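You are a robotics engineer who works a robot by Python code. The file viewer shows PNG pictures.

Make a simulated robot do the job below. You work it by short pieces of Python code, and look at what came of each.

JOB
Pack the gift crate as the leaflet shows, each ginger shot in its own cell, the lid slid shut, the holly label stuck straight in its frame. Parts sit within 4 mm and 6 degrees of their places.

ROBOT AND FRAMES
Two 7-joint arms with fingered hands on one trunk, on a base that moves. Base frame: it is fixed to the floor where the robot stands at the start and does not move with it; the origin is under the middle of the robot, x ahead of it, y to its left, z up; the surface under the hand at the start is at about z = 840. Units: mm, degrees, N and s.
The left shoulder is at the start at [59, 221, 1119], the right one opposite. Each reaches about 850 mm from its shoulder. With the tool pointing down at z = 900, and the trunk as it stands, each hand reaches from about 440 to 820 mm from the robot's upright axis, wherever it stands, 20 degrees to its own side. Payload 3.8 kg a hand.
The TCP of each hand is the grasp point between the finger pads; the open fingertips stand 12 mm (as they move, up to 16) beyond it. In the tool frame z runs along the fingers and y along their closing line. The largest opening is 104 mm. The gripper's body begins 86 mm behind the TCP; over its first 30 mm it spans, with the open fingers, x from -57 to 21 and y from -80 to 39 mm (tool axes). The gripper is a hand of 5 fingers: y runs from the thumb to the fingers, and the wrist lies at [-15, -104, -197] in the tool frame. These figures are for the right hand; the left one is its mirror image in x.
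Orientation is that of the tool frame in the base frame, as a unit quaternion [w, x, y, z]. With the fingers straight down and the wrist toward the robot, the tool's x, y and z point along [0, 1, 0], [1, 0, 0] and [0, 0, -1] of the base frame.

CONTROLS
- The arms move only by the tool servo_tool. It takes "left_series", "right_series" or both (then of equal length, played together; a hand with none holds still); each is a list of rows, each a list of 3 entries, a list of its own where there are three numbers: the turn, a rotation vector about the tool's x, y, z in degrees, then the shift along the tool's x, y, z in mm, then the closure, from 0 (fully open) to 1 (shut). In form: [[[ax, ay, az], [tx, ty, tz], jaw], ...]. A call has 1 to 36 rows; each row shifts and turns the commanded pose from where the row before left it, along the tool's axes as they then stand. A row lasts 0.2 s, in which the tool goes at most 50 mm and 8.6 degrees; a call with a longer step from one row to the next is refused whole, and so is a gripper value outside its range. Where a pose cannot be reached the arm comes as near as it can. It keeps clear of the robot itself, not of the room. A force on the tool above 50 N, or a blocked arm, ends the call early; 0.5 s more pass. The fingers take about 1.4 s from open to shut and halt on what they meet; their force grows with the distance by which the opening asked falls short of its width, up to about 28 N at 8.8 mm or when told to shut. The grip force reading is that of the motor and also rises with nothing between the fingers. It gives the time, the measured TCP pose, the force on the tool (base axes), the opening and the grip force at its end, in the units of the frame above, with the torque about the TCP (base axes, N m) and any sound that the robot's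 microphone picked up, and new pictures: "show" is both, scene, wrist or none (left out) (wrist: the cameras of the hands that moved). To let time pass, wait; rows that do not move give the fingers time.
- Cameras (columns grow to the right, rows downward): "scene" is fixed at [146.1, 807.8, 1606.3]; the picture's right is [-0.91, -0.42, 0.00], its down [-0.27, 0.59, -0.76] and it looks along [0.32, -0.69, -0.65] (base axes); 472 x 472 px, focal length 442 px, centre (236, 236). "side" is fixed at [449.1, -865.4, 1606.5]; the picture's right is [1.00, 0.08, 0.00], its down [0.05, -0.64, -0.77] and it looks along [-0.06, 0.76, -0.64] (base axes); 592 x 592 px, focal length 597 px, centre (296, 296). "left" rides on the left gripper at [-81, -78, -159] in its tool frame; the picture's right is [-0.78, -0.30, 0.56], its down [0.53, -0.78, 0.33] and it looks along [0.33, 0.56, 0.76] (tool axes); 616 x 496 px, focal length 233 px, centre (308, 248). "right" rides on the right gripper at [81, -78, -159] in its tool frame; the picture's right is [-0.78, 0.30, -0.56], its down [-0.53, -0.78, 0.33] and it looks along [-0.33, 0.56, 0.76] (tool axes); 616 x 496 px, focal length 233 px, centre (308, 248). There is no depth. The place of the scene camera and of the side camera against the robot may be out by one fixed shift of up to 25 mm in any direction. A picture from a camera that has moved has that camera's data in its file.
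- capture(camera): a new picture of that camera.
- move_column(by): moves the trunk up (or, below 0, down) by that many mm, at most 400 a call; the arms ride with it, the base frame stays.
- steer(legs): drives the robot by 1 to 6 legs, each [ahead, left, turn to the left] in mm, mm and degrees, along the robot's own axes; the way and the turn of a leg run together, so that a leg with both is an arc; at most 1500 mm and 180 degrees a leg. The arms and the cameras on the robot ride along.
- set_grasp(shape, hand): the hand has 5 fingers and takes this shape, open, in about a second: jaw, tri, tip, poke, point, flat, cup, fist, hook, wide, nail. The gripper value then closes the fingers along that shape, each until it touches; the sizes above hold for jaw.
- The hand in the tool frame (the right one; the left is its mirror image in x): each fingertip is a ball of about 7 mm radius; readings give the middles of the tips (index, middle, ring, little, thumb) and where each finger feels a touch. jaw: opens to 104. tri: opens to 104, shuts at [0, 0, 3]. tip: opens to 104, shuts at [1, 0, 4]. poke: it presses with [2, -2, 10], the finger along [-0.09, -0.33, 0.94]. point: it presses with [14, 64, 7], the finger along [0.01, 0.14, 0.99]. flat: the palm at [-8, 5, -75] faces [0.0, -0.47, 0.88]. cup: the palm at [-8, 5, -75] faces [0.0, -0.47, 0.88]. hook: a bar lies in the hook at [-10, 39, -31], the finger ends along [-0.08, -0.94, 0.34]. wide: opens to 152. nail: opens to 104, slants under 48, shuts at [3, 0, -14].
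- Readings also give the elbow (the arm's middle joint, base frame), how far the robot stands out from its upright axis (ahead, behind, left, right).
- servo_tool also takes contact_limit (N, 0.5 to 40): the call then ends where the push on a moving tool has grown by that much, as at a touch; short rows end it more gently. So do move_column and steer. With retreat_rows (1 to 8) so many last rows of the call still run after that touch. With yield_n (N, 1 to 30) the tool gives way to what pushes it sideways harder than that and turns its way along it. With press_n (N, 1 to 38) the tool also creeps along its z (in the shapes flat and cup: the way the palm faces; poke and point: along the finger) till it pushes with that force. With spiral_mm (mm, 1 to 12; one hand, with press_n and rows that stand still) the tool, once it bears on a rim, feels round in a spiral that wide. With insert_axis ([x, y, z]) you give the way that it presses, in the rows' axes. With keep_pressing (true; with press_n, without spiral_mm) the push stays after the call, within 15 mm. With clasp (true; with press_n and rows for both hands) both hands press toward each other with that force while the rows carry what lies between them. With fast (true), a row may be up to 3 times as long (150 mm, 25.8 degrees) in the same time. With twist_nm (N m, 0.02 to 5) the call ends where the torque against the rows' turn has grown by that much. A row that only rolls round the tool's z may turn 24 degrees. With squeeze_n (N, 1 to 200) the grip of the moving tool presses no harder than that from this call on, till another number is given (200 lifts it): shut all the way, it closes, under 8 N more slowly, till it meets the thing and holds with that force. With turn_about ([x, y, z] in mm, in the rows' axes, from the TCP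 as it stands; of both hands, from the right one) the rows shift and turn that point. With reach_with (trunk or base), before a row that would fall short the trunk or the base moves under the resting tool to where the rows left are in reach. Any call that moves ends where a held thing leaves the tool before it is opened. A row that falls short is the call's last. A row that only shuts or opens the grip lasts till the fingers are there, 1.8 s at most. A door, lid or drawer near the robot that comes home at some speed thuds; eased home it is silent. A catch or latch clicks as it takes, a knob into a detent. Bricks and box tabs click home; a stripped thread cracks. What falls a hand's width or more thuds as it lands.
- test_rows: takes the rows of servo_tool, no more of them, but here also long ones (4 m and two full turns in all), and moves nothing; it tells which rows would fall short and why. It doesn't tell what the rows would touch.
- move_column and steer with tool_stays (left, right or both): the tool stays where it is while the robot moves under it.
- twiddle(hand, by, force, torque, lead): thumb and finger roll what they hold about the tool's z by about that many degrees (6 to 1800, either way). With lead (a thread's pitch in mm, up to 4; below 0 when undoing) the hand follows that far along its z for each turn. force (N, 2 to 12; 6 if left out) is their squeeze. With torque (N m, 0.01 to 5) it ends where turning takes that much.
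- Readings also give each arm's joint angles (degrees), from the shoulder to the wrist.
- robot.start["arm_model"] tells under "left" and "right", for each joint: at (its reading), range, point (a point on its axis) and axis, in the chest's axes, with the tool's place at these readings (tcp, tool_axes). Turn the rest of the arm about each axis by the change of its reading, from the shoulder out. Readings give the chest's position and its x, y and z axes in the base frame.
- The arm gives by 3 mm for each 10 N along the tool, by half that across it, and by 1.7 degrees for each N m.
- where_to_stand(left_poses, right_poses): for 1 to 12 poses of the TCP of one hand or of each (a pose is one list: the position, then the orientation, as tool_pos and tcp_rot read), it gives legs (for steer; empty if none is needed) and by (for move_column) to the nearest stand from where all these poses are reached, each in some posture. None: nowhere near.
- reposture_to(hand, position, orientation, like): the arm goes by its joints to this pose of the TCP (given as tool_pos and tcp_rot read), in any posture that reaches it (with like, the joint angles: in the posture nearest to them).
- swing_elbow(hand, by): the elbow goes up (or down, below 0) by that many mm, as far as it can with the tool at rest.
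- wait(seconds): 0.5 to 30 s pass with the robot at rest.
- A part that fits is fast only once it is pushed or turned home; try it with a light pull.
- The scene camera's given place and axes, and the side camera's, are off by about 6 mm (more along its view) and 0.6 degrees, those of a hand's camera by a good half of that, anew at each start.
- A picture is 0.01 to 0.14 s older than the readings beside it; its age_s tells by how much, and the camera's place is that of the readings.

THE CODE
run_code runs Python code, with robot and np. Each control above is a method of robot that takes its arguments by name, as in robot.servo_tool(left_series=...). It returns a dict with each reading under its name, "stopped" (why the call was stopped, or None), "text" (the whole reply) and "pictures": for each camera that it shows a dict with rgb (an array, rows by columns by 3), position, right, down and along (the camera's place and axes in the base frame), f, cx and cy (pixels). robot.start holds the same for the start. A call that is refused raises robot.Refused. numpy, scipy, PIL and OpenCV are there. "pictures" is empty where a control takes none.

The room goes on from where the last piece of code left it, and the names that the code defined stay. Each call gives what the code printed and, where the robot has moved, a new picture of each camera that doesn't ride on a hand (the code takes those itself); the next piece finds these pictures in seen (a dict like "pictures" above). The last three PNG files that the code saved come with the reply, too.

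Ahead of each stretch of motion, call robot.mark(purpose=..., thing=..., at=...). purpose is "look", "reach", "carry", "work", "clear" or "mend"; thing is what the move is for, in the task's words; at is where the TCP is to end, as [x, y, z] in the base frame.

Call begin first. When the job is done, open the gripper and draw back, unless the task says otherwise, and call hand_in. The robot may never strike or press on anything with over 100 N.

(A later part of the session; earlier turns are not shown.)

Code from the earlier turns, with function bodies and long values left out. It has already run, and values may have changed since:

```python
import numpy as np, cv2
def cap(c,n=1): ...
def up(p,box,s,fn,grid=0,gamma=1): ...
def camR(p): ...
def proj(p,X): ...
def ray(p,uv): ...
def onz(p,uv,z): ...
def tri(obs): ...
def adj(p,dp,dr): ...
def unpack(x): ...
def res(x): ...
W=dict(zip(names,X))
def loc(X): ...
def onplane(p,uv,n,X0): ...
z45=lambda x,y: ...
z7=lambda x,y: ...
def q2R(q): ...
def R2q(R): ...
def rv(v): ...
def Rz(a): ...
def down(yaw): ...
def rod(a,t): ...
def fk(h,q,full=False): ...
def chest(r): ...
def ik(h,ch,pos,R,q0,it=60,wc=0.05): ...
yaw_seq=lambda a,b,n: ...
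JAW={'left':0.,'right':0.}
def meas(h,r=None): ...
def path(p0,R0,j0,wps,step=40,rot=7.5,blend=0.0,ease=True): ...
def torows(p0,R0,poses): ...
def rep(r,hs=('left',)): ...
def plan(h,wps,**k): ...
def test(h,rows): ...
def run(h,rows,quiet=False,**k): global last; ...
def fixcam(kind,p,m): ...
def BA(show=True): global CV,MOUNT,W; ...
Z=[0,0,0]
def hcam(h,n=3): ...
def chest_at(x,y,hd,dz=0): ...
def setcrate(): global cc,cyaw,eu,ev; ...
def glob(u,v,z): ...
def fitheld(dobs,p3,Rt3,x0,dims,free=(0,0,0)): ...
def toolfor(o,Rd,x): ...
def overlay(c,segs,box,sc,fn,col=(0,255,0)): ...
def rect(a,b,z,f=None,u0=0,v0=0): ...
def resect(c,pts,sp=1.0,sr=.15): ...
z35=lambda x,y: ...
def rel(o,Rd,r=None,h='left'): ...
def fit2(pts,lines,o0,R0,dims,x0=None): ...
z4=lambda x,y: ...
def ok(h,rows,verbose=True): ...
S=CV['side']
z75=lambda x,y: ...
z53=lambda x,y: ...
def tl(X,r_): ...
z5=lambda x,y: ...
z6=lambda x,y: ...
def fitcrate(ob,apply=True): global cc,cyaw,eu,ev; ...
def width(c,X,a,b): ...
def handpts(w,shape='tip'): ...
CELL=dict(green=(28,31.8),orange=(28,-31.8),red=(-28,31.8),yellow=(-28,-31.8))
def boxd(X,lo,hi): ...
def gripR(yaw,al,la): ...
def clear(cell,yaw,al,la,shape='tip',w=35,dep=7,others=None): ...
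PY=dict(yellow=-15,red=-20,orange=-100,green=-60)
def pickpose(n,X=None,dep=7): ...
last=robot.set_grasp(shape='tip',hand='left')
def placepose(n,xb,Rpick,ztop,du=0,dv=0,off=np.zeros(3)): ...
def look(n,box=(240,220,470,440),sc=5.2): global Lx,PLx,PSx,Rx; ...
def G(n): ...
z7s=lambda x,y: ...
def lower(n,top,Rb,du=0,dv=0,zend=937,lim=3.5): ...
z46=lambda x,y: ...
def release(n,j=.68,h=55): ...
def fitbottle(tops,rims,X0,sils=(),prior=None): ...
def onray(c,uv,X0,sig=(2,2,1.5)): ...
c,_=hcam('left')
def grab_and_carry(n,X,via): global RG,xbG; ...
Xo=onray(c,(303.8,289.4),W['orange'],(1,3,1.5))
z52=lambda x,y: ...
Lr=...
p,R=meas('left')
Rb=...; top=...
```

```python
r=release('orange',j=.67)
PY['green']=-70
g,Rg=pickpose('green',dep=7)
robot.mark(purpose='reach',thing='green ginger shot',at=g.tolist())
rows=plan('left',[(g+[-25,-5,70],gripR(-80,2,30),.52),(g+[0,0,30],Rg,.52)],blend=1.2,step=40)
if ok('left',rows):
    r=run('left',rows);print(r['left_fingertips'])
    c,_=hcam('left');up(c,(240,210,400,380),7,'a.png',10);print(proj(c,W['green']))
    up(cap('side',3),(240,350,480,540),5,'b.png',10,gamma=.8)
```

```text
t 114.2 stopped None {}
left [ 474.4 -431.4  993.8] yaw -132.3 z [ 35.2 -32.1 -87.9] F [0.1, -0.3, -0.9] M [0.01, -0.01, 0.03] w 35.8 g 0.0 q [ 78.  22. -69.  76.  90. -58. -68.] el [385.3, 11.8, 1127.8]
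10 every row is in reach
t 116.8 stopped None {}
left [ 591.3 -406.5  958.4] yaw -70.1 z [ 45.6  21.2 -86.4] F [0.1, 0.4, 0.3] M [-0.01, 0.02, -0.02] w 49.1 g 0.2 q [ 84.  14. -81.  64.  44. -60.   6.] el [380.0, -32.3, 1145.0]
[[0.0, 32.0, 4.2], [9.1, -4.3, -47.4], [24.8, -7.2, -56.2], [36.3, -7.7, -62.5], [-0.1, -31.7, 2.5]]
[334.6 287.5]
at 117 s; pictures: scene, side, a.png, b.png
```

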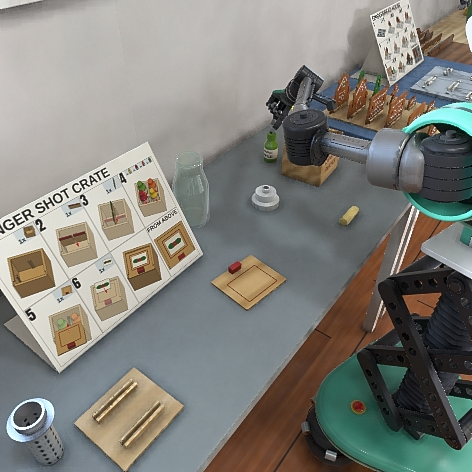

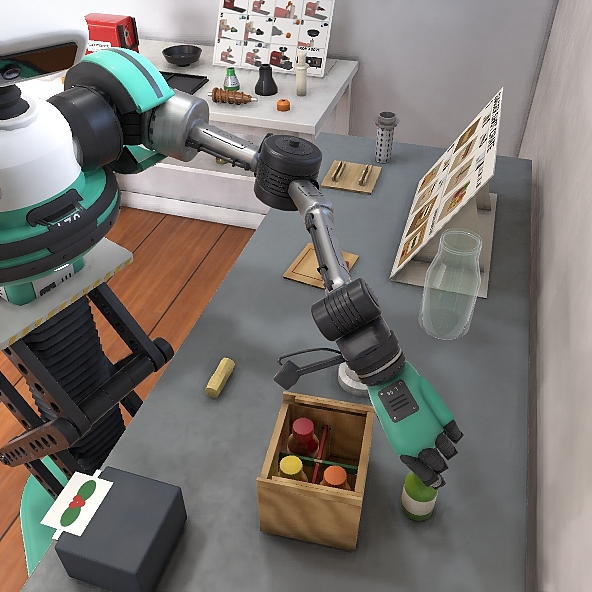

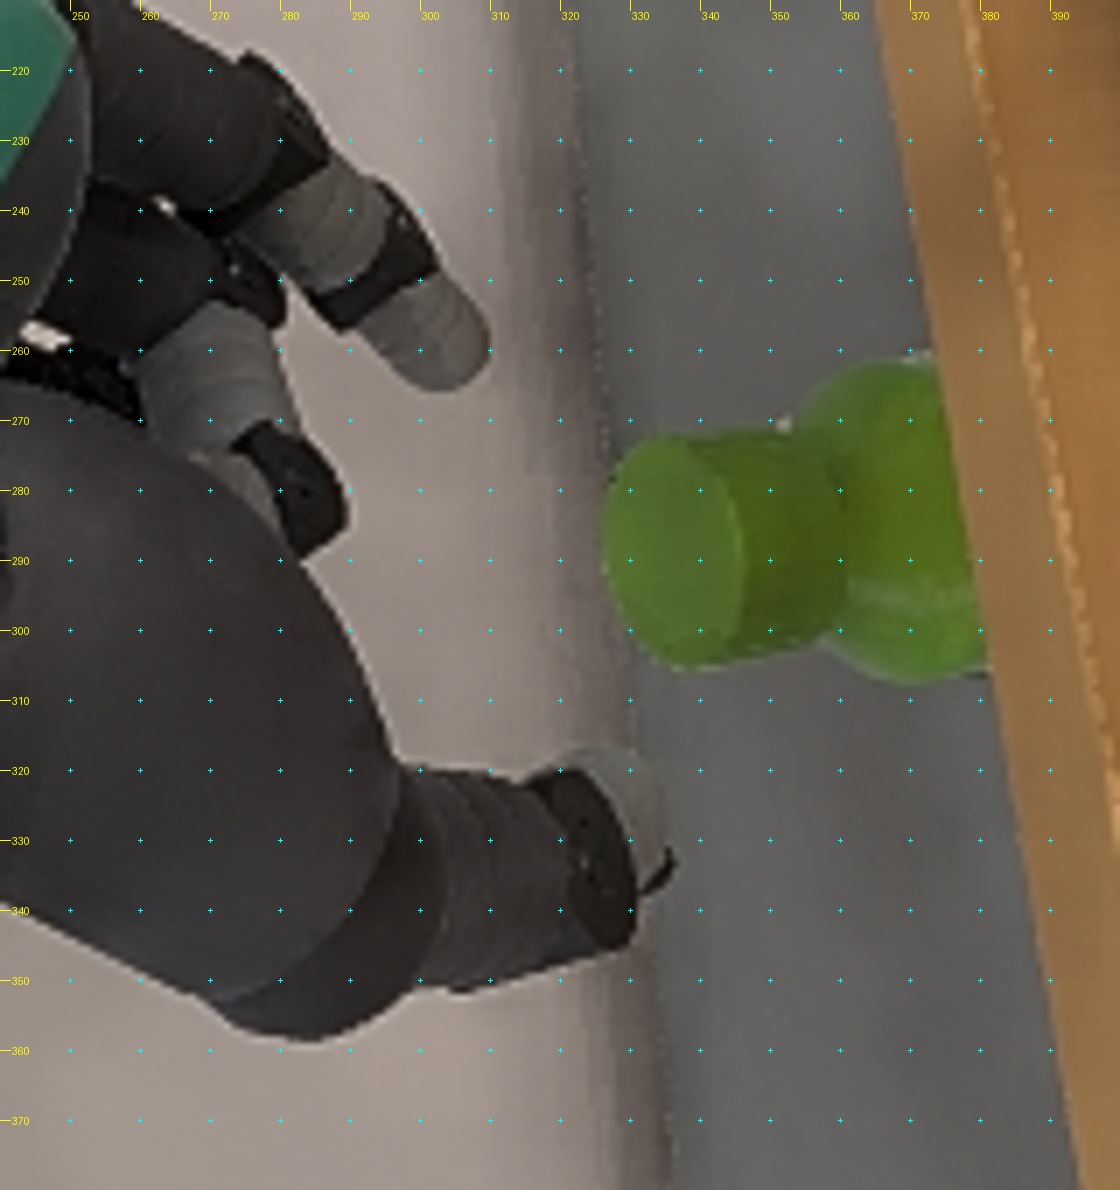

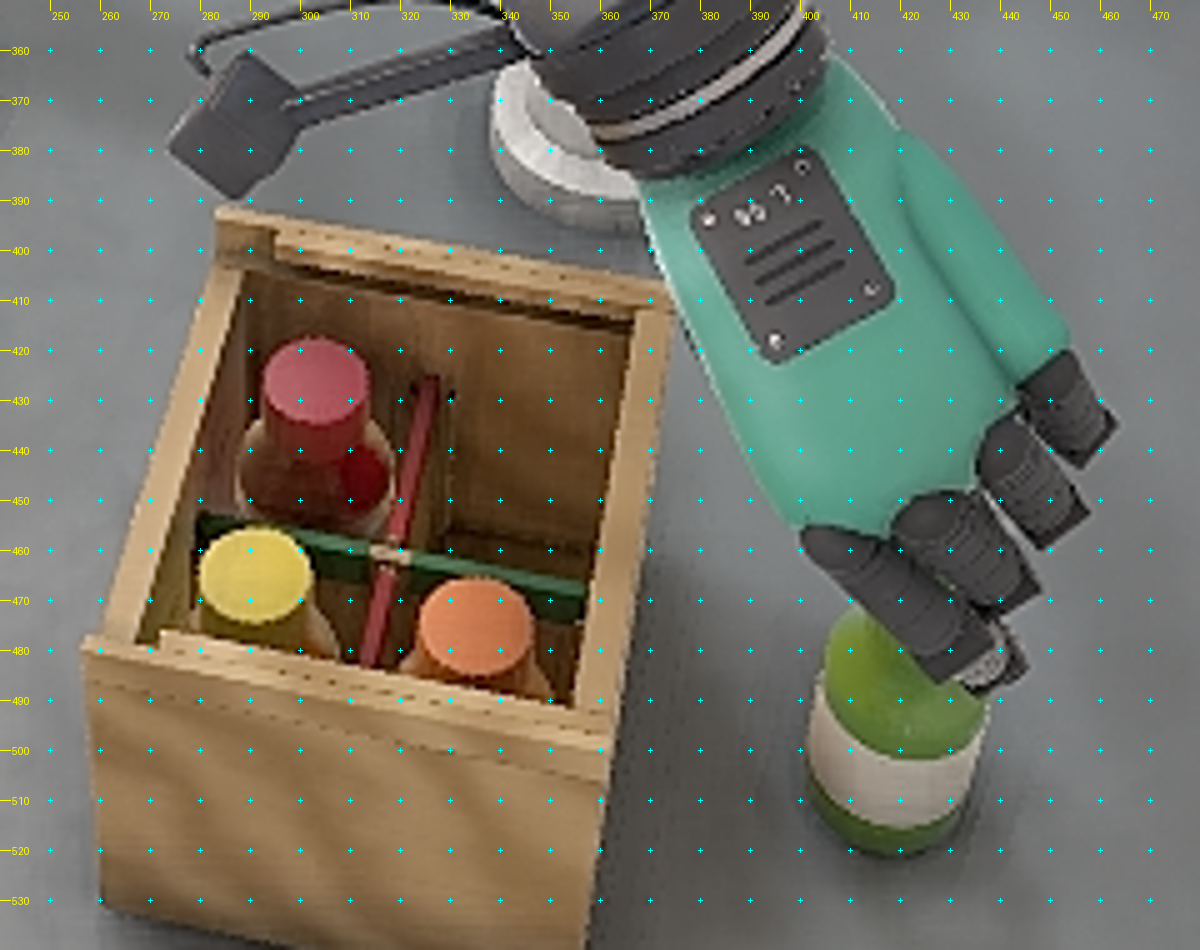

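```python
print('orange',loc(onz(S,(335.2,475.1),943.5)))
Xg=onray(c,(336.3,288.7),W['green']+[.8,2,0]);print(Xg,onz(c,(336.3,288.7),935.3),W['green'])
MID=np.array([0,-1.2,3.3])
g,Rg=pickpose('green',Xg,dep=7)
r=run('left',plan('left',[(g,Rg,.56)],step=12));p,R=meas('left');print(g,p-g)
c,_=hcam('left');up(c,(260,220,400,360),7,'a.png',10)
T=np.array(r['left_fingertips']);print(T[[0,4]],proj(c,Xg),(p+T[[0,4]]@R.T))
```

```text
orange [ 26.9 -33.4 943.5]
[ 590.8 -403.2  934.1] [ 589.2 -403.1  935.3] [ 591.4 -404.5  935.1]
t 117.9 stopped None {}
left [ 588.1 -405.   930.6] yaw -70.1 z [ 45.6  21.2 -86.4] F [-0.5, -0.7, 0.0] M [0.01, 0.0, -0.02] w 46.4 g 0.0 q [ 81.  14. -82.  64.  42. -58.   7.] el [375.1, -29.3, 1133.5]
[ 589.7 -405.1  929.9] [-1.6  0.1  0.7]
[[ -0.6  30.2   3.9]
 [ -0.5 -30.3   2.6]] [306.7 291.1] [[ 599.6 -432.7  925.4]
 [ 578.6 -376.1  929.6]]
at 118 s; pictures: scene, side, a.png
```

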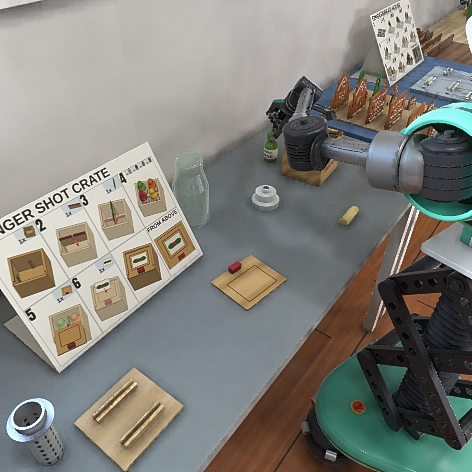

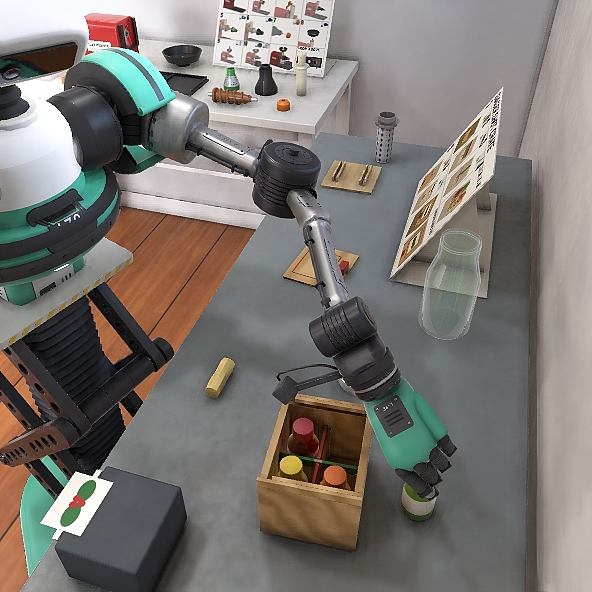

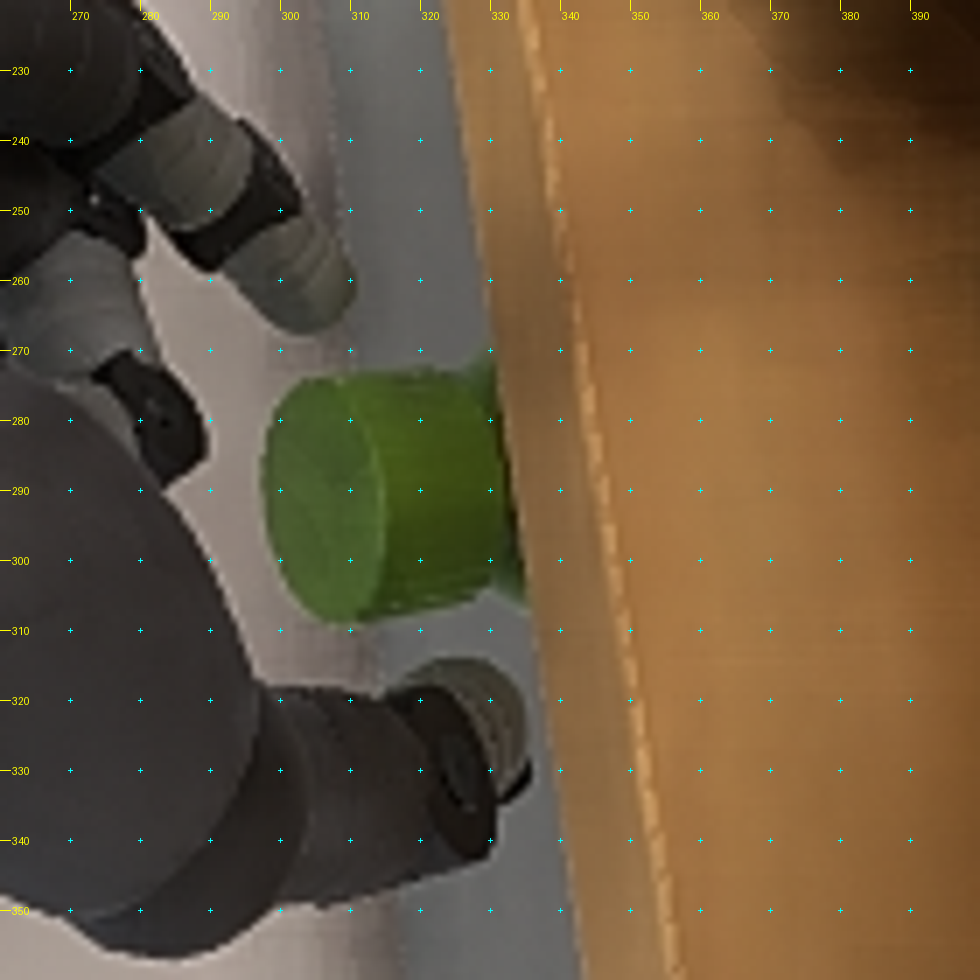

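```python
Xg=onray(c,(306.3,291.2),W['green']+[.5,1.5,0]);print(Xg)
p,R=meas('left');d=np.array([1.6,.8,-.3])
robot.servo_tool(left_series=[[Z,(R.T@d).tolist(),.62]],squeeze_n=8);JAW['left']=.62
if grab_and_carry('green',Xg,lambda p,Rp,pt,Rt:[(p+[0,0,145],Rz(6)@Rp,1),(pt+[25,-8,16],Rz(-2)@Rt,1)]): look('green',(260,170,490,390))
```

```text
[ 591.1 -403.2  934.3]
t 120.3 stopped None {}
left [ 589.8 -405.3  931.7] yaw -70.1 z [ 45.6  21.2 -86.4] F [0.3, 0.4, 0.1] M [-0.02, -0.01, -0.03] w 26.1 g 7.7 q [ 81.  14. -82.  63.  42. -58.   7.] el [375.1, -29.3, 1133.5]
[[-0.8, 13.9, 3.4], None, None, None, [-0.4, -15.2, 3.1]]
[ 2.9 -1.6 -1.2]
11 every row is in reach
t 122.9 stopped None {}
left [ 484.3 -371.7 1059.9] yaw -52.0 z [ 36.5  34.5 -86.5] F [-0.1, -0.1, -2.0] M [-0.03, 0.04, 0.05] w 25.8 g 8.0 q [ 92.  16. -79.  88.  43. -93.  32.] el [387.3, -26.1, 1185.9]
[ 484.7 -370.7 1060.4] [[-0.8, 13.6, 3.9], None, None, None, [1.7, -14.9, 3.1]]
at 123 s; pictures: scene, side, a.png, b.png
```

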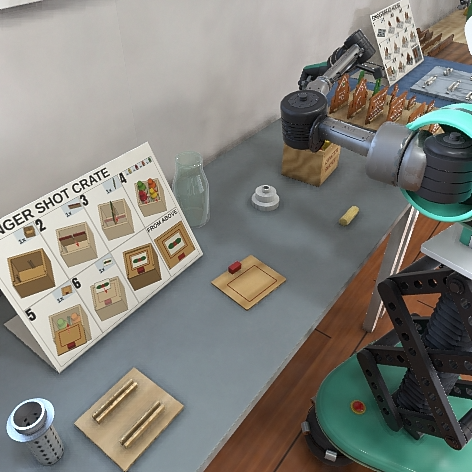

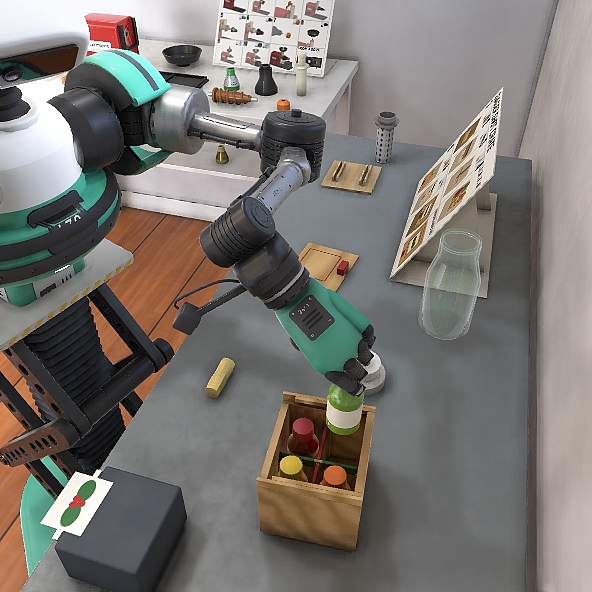

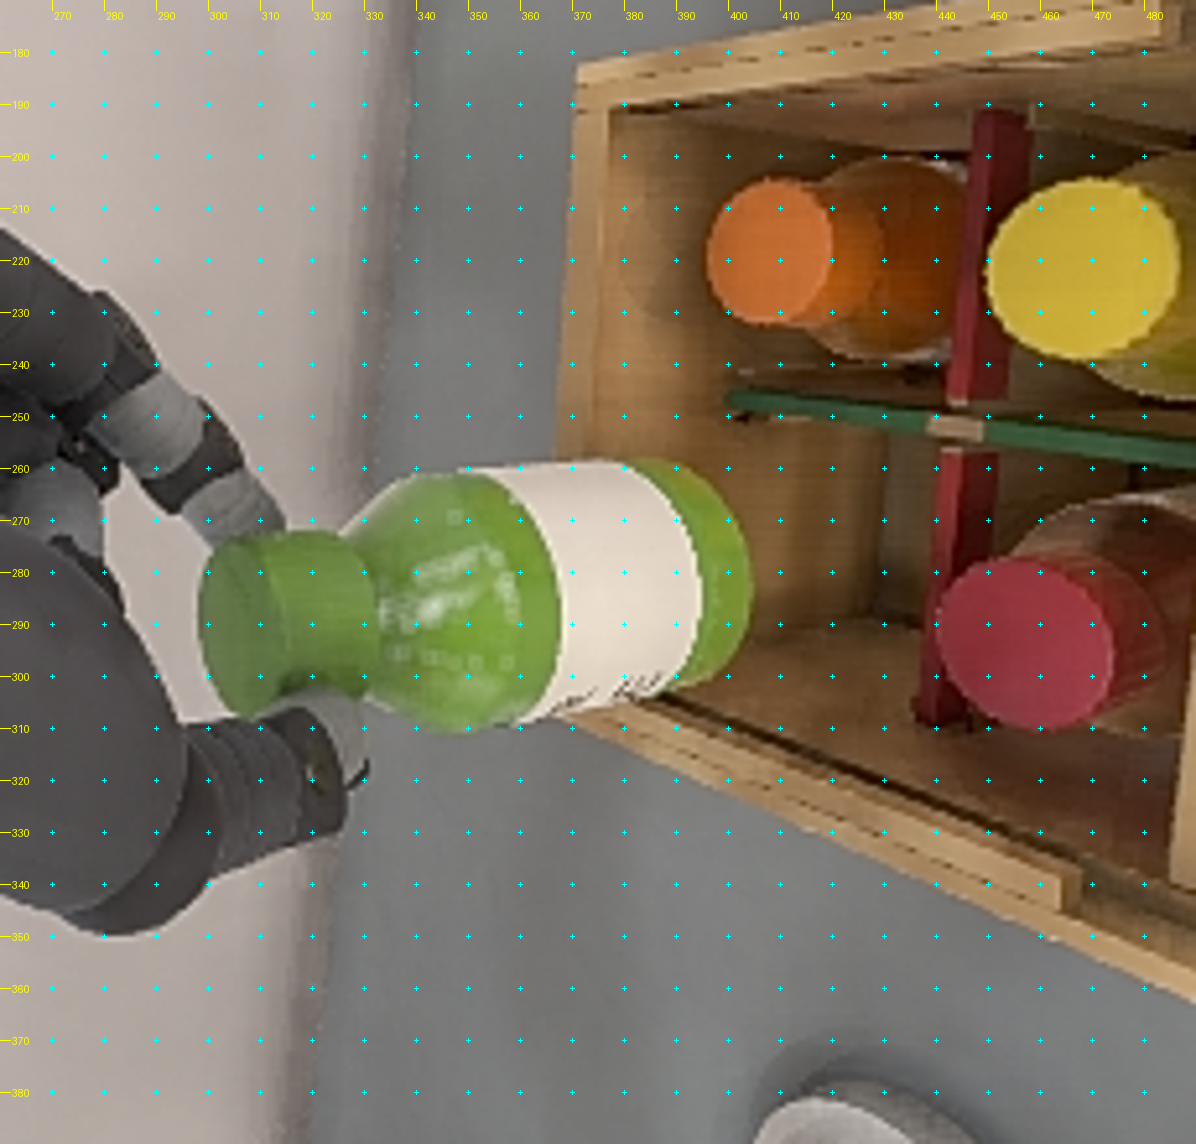

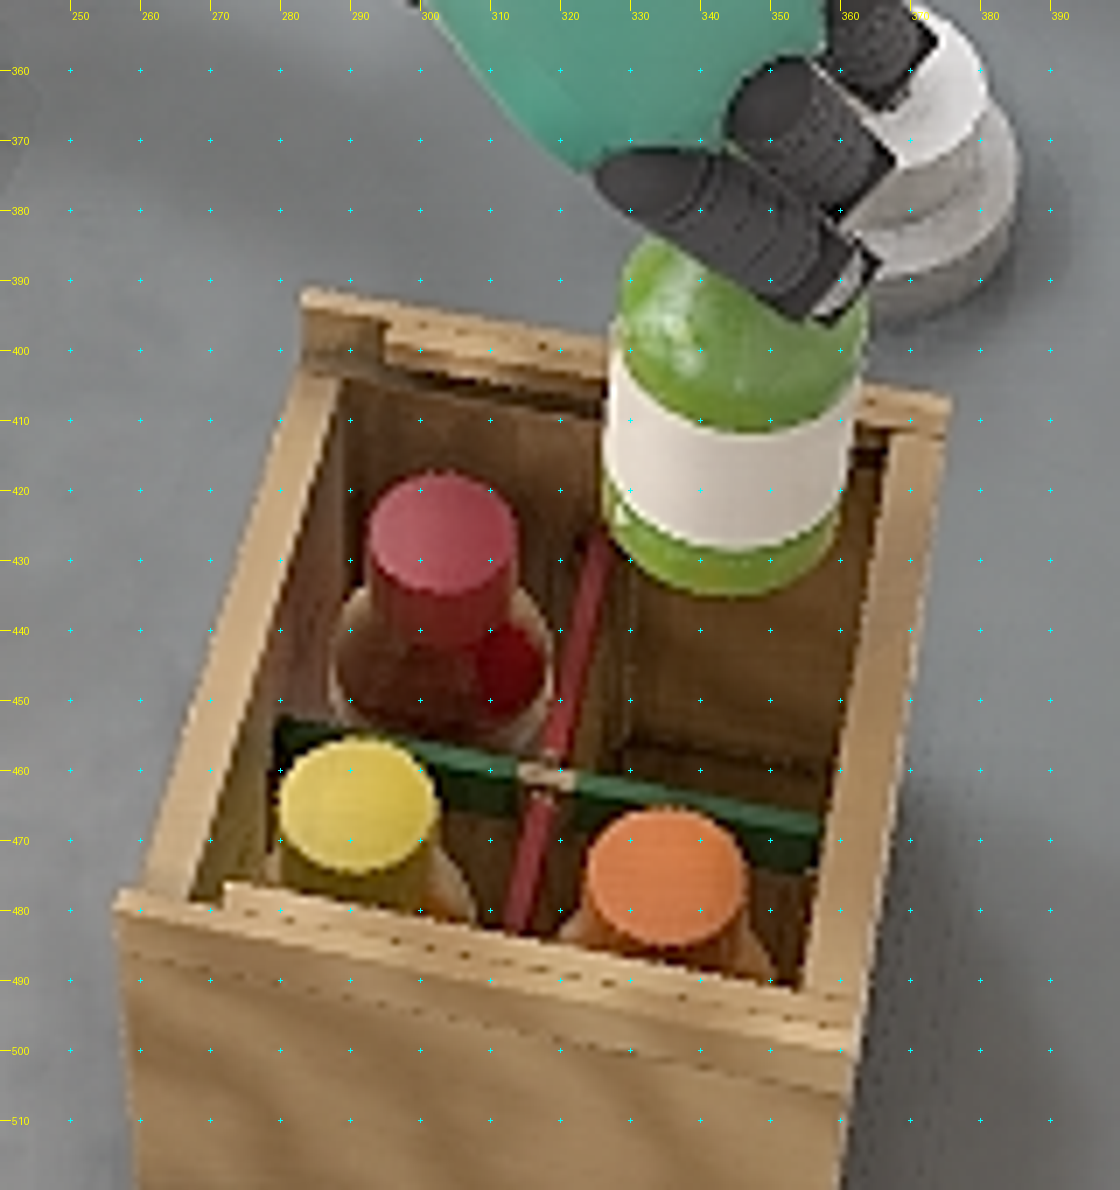

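```python
z52=lambda x,y:(260+x/5.2,170+y/5.2)
fitcrate([(S,'BL',z7s(952,398)),(S,'BR',z7s(858,1059)),(S,'BRi',z7s(804,992)),(S,'lipR',z7s(224,882)),(S,'mid',z7s(546,774)),(S,'FL',z7s(303,288))])
Lr=resect(Lx,[(G('BR'),z52(577,64)),(G('mid'),z52(956,429)),(G('BRi'),z52(610,108)),(glob(0,-61,917.7),z52(982,111)),(glob(53,0,917.7),z52(728,398)),(G('lipL'),z52(1062,882)),(glob(0,61,917.7),z52(929,714))],2,.2)
for n,a,b in [('orange',(770,251),(667,875)),('yellow',(1082,268),(358,804)),('red',(1025,643),(443,532))]: print(n,loc(tri([(Lr,z52(*a)),(S,z7s(*b))])))
p,R=meas('left')
top,foot,Rb=fitbottle([(Lr,z52(243,626))],[(Lr,z52(754,585)),(Lr,z52(725,503)),(Lr,z52(730,660)),(S,z7s(725,598)),(S,z7s(632,560)),(S,z7s(818,560))],p+R@xbG,
 [(Lr,z52(560,463)),(Lr,z52(580,709)),(S,z7s(609,360)),(S,z7s(602,470)),(S,z7s(864,370)),(S,z7s(848,480))],prior=p+R@xbG+Lr['position']-Lx['position'])
print(loc(p+R@xbG),last['left_fingertips'])
```

```text
crate shift [0.2, -0.87, -0.2] [-0.2  0.4 -0.5 -0.8 -0.4 -0.3  0.9 -0.2  0.5  1.2 -0.   0.5]
resect [-0.26, -1.89, 0.27, -0.06, -0.06, -0.2] [-0.3  0.7  0.1 -0.5 -0.1  0.3  1.2 -0.3 -0.3 -0.1  0.3 -0.6 -0.5  2.3]
orange [ 26.6 -32.7 943.5]
yellow [-30.7 -30.2 943.7]
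red [-28.2  32.7 943.7]
top [  25.7   29.1 1065.1] foot [ 25.9  30.5 971.7] tilt,r [ 0.8 -0.2 22.6] res [-0.7 -0.  -0.1 -0.2 -0.6 -0.4 -0.2 -1.  -0.1 -0.7 -0.   0.3  0.4 -0.3  0.  -0.  -0.4 -0.5 -0.2  0.8]
[  27.3   31.7 1062.5] [[0.0, 18.1, 3.9], [9.8, -3.0, -57.3], [25.0, -4.3, -66.1], [37.2, -5.0, -71.1], [-0.1, -19.7, 2.7]]
at 123 s; pictures: none, as the robot has not moved
```

```python
xb=lower('green',top,Rb,du=-0.2,dv=-0.6,zend=939.5)
look('green',(220,120,500,400),4.2)
```

```text
t 128.9 stopped stopped in row 26 (left hand): the force on the tool changed by as much as was asked; the commanded pose now lies on the row's line, as far along as the tool got {}
left [ 486.2 -369.1  938. ] yaw -52.0 z [ 36.   33.6 -87. ] F [-0.4, 0.3, 0.1] M [0.0, -0.01, 0.04] w 25.8 g 7.8 q [ 81.  17. -85.  87.  33. -84.  38.] el [379.5, -19.1, 1128.7]
cap top now [ 27.3  32.  943.3] [[-1.4, 14.2, 4.2], None, None, None, [1.3, -15.2, 3.1]]
at 129 s; pictures: scene, side, a.png, b.png
```

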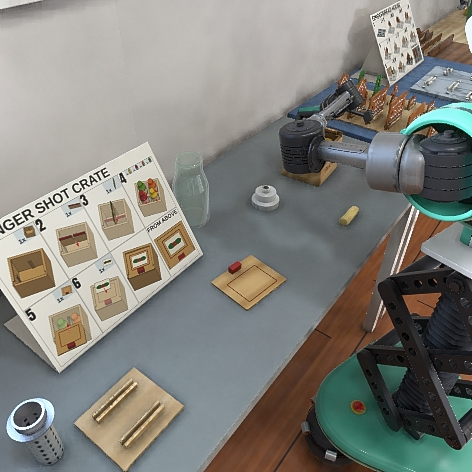

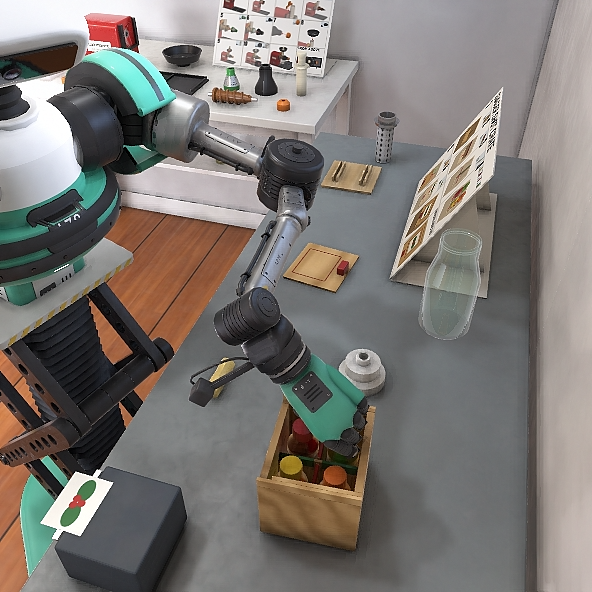

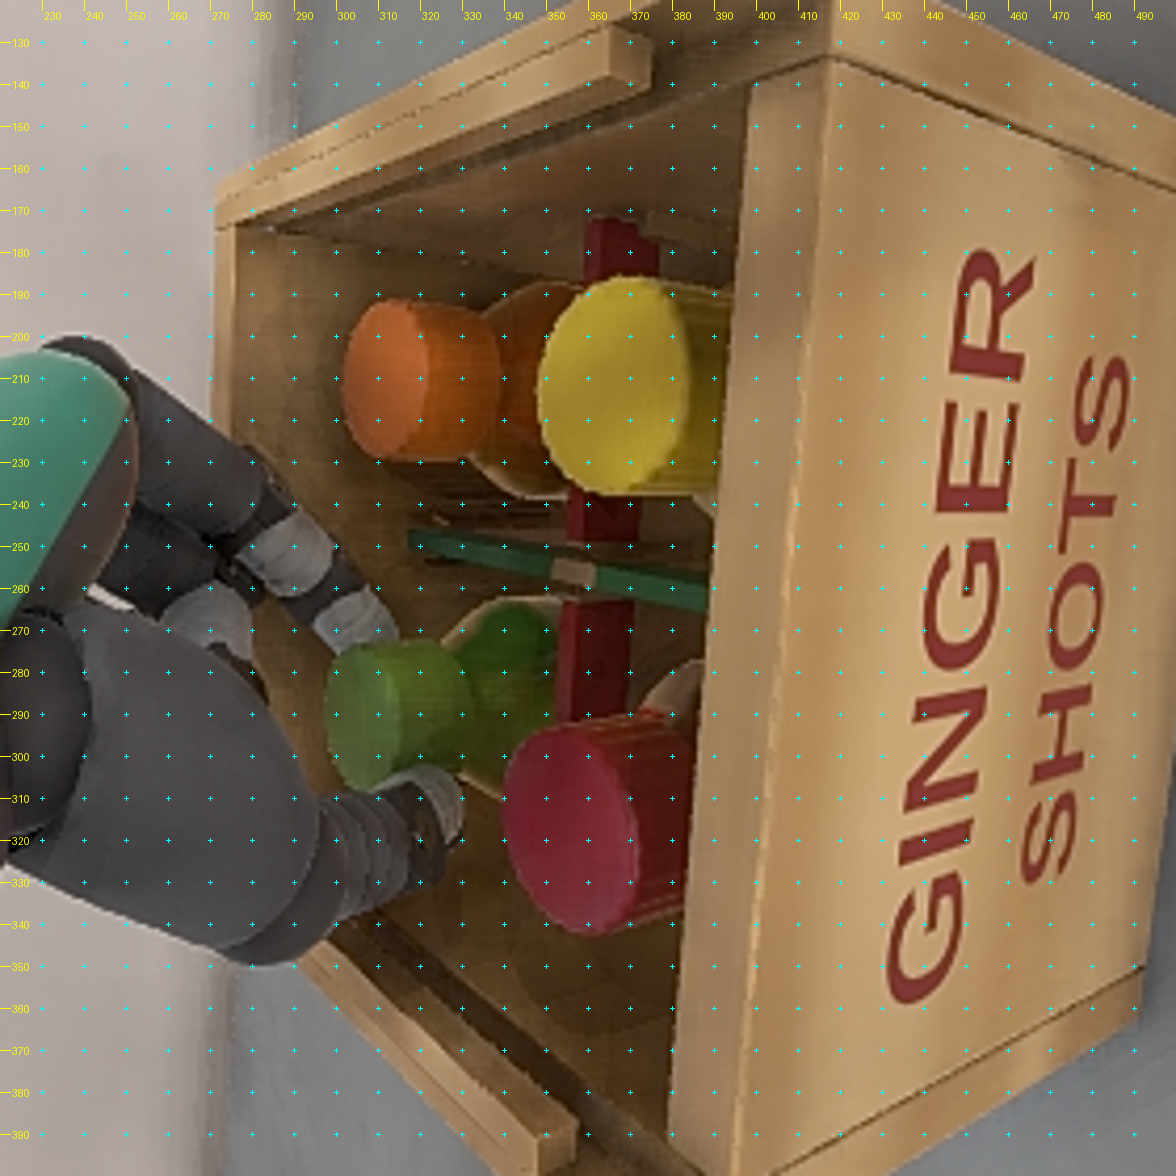

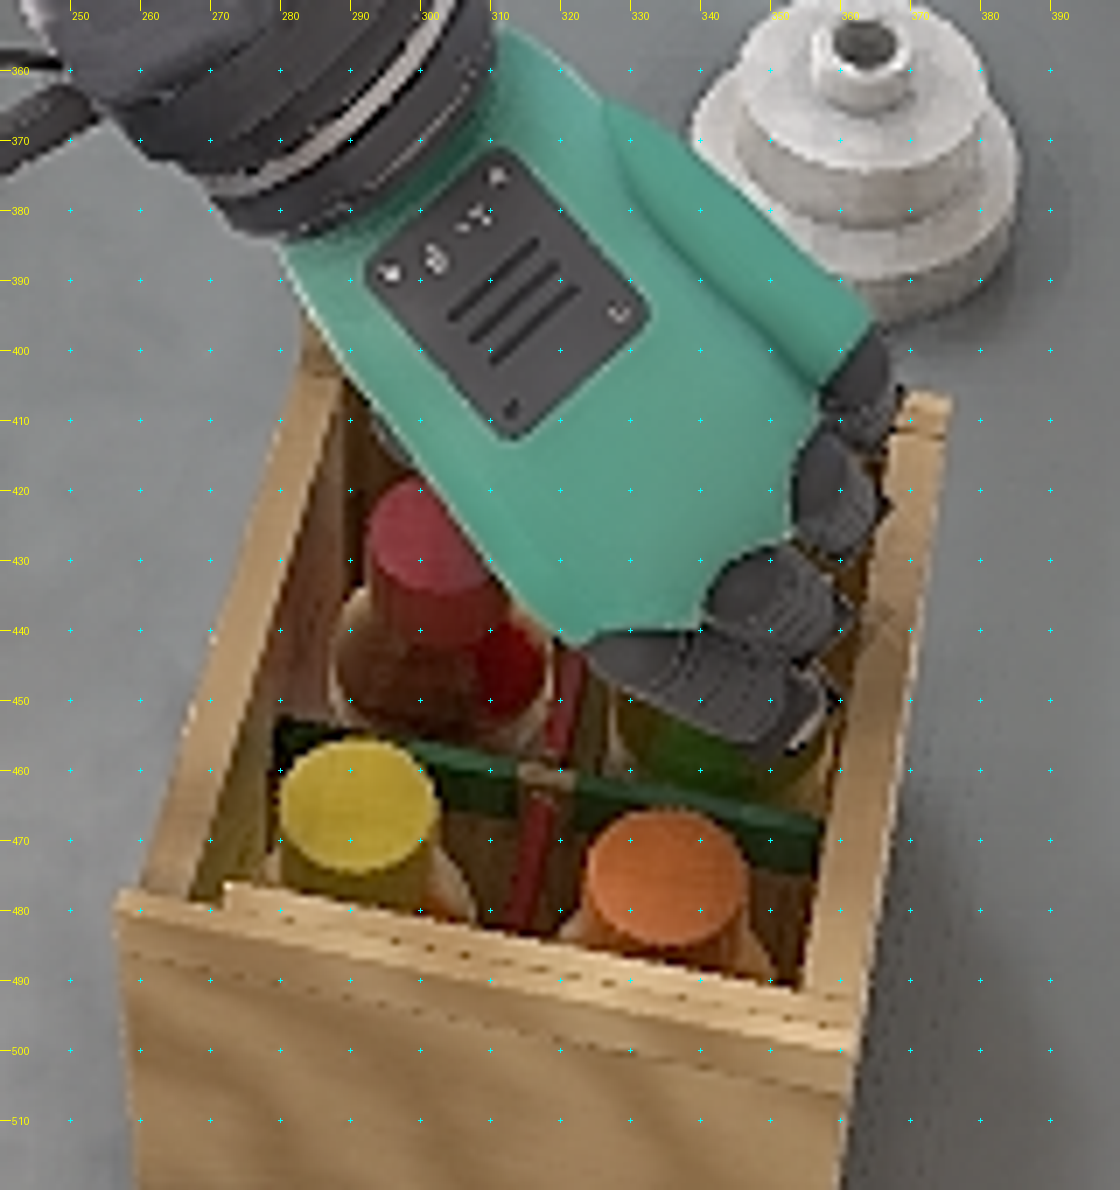

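```python
PLg,Lg=PLx,Lx
r=release('green',j=.68,h=60)
PS20=cap('side',4);up(PS20,(240,370,400,520),7,'b.png',10,gamma=.8)
up(PLg,(340,105,440,165),12,'a.png',10,gamma=.8)
c2,Rc2=chest(last);b2=np.array(last['robot x, y, heading']);print(b2,c2)
def chest_at(x,y,hd,dz=0):
    Q=Rz(hd-b2[2]);cl=Q@(c2-[b2[0],b2[1],0])
    return cl+[x,y,dz]+Rz(hd)@np.array([-.35*dz,0,0]),Q@Rc2@rv([0,-.066*dz,0])
def horiz(yaw,pitch): return down(yaw)@rv([-(90-pitch),0,0])
print(horiz(0,0).round(2).tolist())
ql=np.array(last['left_joint angles']);qr=np.array(last['right_joint angles'])
for b in [(-29,-114,-28.8,0),(-29,-114,-28.8,60),(-25,-170,-35,0),(-25,-170,-35,50),(-45,-220,-30,30)]:
    print(b);ch=chest_at(*b);q=ik('left',ch,[480,-200,1000],down(-40),ql)[0]
    for p,y in [([475,116,950],-20.3),([475,116,858],-20.3),([440,-50,1000],-80),([350,-250,1000],-140),([290,-376,964],-187.3),([402,-390,964],-187.3)]:
        q,e,m,el=ik('left',ch,p,down(y),q,it=40);print('  lid',p,y,q.round(),round(e,1),round(m),el.round())
    q=np.array([0,30,0,90,0,-60,0.])
    for p,y,pi in [([90,-470,916],-12,0),([134,-479,916],-12,0),([436,-394,990],-7.3,40)]:
        q,e,m,el=ik('right',ch,p,horiz(y,pi),q,it=50);print('  lab',p,q.round(),round(e,1),round(m),el.round())
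```

```text
t 131.0 stopped None {}
left [ 485.1 -369.1  997.2] yaw -52.0 z [ 36.   33.6 -87. ] F [-0.7, 0.1, -0.8] M [0.01, -0.01, -0.01] w 33.4 g 0.0 q [ 85.  17. -81.  89.  37. -89.  35.] el [383.5, -19.4, 1151.5]
[ -29.4 -113.8  -28.8] [ -33.1 -105.8 1200.8]
[[0.0, 0.0, 1.0], [1.0, 0.0, 0.0], [0.0, 1.0, -0.0]]
(-29, -114, -28.8, 0)
  lid [475, 116, 950] -20.3 [ 62. 123. -77. 135.  67. -34.  39.] 0.0 9 [ 141.  349. 1276.]
  lid [475, 116, 858] -20.3 [ 48. 113. -82. 129.  36. -25.  66.] 0.0 15 [ 196.  341. 1263.]
  lid [440, -50, 1000] -80 [ 42. 100. -40. 128. 110. -49. -27.] 0.0 16 [ 249.  324. 1235.]
  lid [350, -250, 1000] -140 [ 73.  43. -64. 106. 107. -82. -53.] 0.0 33 [ 387.  122. 1123.]
  lid [290, -376, 964] -187.3 [ 86.   5. -82.  66. 115. -97. -95.] 0.0 18 [ 360.  -77. 1153.]
  lid [402, -390, 964] -187.3 [  89.  -13.  -72.   18.   99. -112. -122.] 7.2 3 [ 307. -146. 1175.]
  lab [90, -470, 916] [-48.  15.  10. 110.   1.  71.  19.] 0.0 18 [-323. -288. 1004.]
  lab [134, -479, 916] [-41.  17.   6. 109.   3.  65.  17.] 0.0 25 [-304. -309.  982.]
  lab [436, -394, 990] [ 12.  18. -28. 119.  -9. -32.  26.] 0.0 25 [ -89. -413.  920.]
(-29, -114, -28.8, 60)
  lid [475, 116, 950] -20.3 [ 42. 113. -73. 128.  48. -27.  58.] 0.0 16 [ 180.  348. 1333.]
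  lid [475, 116, 858] -20.3 [ 33. 101. -77. 119.  19. -24.  81.] 0.0 25 [ 224.  339. 1286.]
  lid [440, -50, 1000] -80 [  8.  93. -20. 122. 102. -44. -27.] 0.0 22 [ 255.  321. 1267.]
  lid [350, -250, 1000] -140 [ 62.  40. -63.  99. 101. -80. -59.] 0.0 35 [ 360.  122. 1154.]
  lid [290, -376, 964] -187.3 [  76.    0.  -83.   55.  109.  -96. -103.] 0.0 19 [ 324.  -83. 1187.]
  lid [402, -390, 964] -187.3 [  82.  -16.  -81.    9.  104. -107. -130.] 31.3 7 [ 273. -148. 1219.]
  lab [90, -470, 916] [-41.  21.  -0.  93.   8.  77.  12.] 0.0 25 [-314. -325. 1038.]
  lab [134, -479, 916] [-34.  24.  -6.  92.  12.  73.   8.] 0.0 32 [-292. -350. 1024.]
  lab [436, -394, 990] [  4.  10. -24. 108.  -4. -20.  15.] 0.0 33 [-105. -364.  972.]
(-25, -170, -35, 0)
  lid [475, 116, 950] -20.3 [ 62. 140. -87. 132.  87. -23.  14.] 0.0 7 [ 114.  267. 1310.]
  lid [475, 116, 858] -20.3 [ 56. 127. -98. 126.  40. -12.  56.] 0.0 18 [ 177.  271. 1290.]
  lid [440, -50, 1000] -80 [ 30. 134. -48. 131. -22.  33. 108.] 0.0 13 [ 211.  216. 1375.]
  lid [350, -250, 1000] -140 [-33. 128.  30. 120. -29.  50.  99.] 0.0 19 [ 372.   99. 1330.]
  lid [290, -376, 964] -187.3 [-66. 147.  63.  92. -35.  74.  78.] 98.5 0 [ 415.  -35. 1269.]
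  lid [402, -390, 964] -187.3 [-66. 147.  59.  69. -32.  87.  63.] 153.5 0 [ 415.  -34. 1267.]
  lab [90, -470, 916] [-46.  33. -10. 113.  15.  71.  -1.] 0.0 20 [-355. -390. 1020.]
  lab [134, -479, 916] [-33.  44. -24. 111.  29.  70. -13.] 0.0 33 [-326. -458. 1008.]
  lab [436, -394, 990] [ 13.   8. -38. 117. -16. -34.  25.] 0.0 27 [ -84. -419.  911.]
(-25, -170, -35, 50)
  lid [475, 116, 950] -20.3 [ 41. 130. -84. 128.  53. -10.  52.] 0.0 16 [ 171.  264. 1380.]
  lid [475, 116, 858] -20.3 [  54.  116. -104.  119.   13.  -13.   82.] 0.0 25 [ 204.  281. 1307.]
  lid [440, -50, 1000] -80 [ 10. 130. -43. 128.  -9.  24.  93.] 0.0 16 [ 249.  202. 1425.]
  lid [350, -250, 1000] -140 [-46. 132.  29. 115. -27.  45.  92.] 0.0 15 [ 375.   78. 1371.]
  lid [290, -376, 964] -187.3 [-66. 147.  56.  88. -32.  69.  70.] 162.0 0 [ 398.  -21. 1332.]
  lid [402, -390, 964] -187.3 [-66. 147.  51.  65. -27.  82.  56.] 223.2 0 [ 398.  -20. 1330.]
  lab [90, -470, 916] [-39.  31. -16.  99.  15.  76.  -1.] 0.0 27 [-338. -390. 1039.]
  lab [134, -479, 916] [-28.  37. -27.  97.  25.  73.  -8.] 0.0 38 [-311. -433. 1027.]
  lab [436, -394, 990] [  5.   3. -34. 108. -14. -23.  17.] 0.0 26 [-102. -378.  959.]
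(-45, -220, -30, 30)
  lid [475, 116, 950] -20.3 [ 55. 126. -85. 119.  95. -20.   3.] 0.0 21 [ 114.  241. 1323.]
  lid [475, 116, 858] -20.3 [ 45. 114. -90. 112.  57.  -6.  40.] 0.0 32 [ 172.  237. 1298.]
  lid [440, -50, 1000] -80 [ 13. 128. -41. 120. -13.  34.  94.] 0.0 19 [ 204.  177. 1396.]
  lid [350, -250, 1000] -140 [-41. 129.  29. 114. -27.  53.  88.] 0.0 18 [ 330.   75. 1352.]
  lid [290, -376, 964] -187.3 [-66. 147.  58.  91. -35.  73.  69.] 113.1 0 [ 371.  -39. 1306.]
  lid [402, -390, 964] -187.3 [-66. 147.  54.  67. -31.  86.  55.] 187.8 0 [ 371.  -39. 1304.]
  lab [90, -470, 916] [-43.  31. -21. 107.  18.  76. -13.] 0.0 23 [-349. -456. 1033.]
  lab [134, -479, 916] [-28.  41. -36. 105.  33.  75. -24.] 0.0 38 [-310. -520. 1017.]
  lab [436, -394, 990] [  9.   4. -40. 111. -32. -32.  36.] 0.0 27 [ -91. -444.  940.]
at 131 s; pictures: scene, side, b.png, a.png
```

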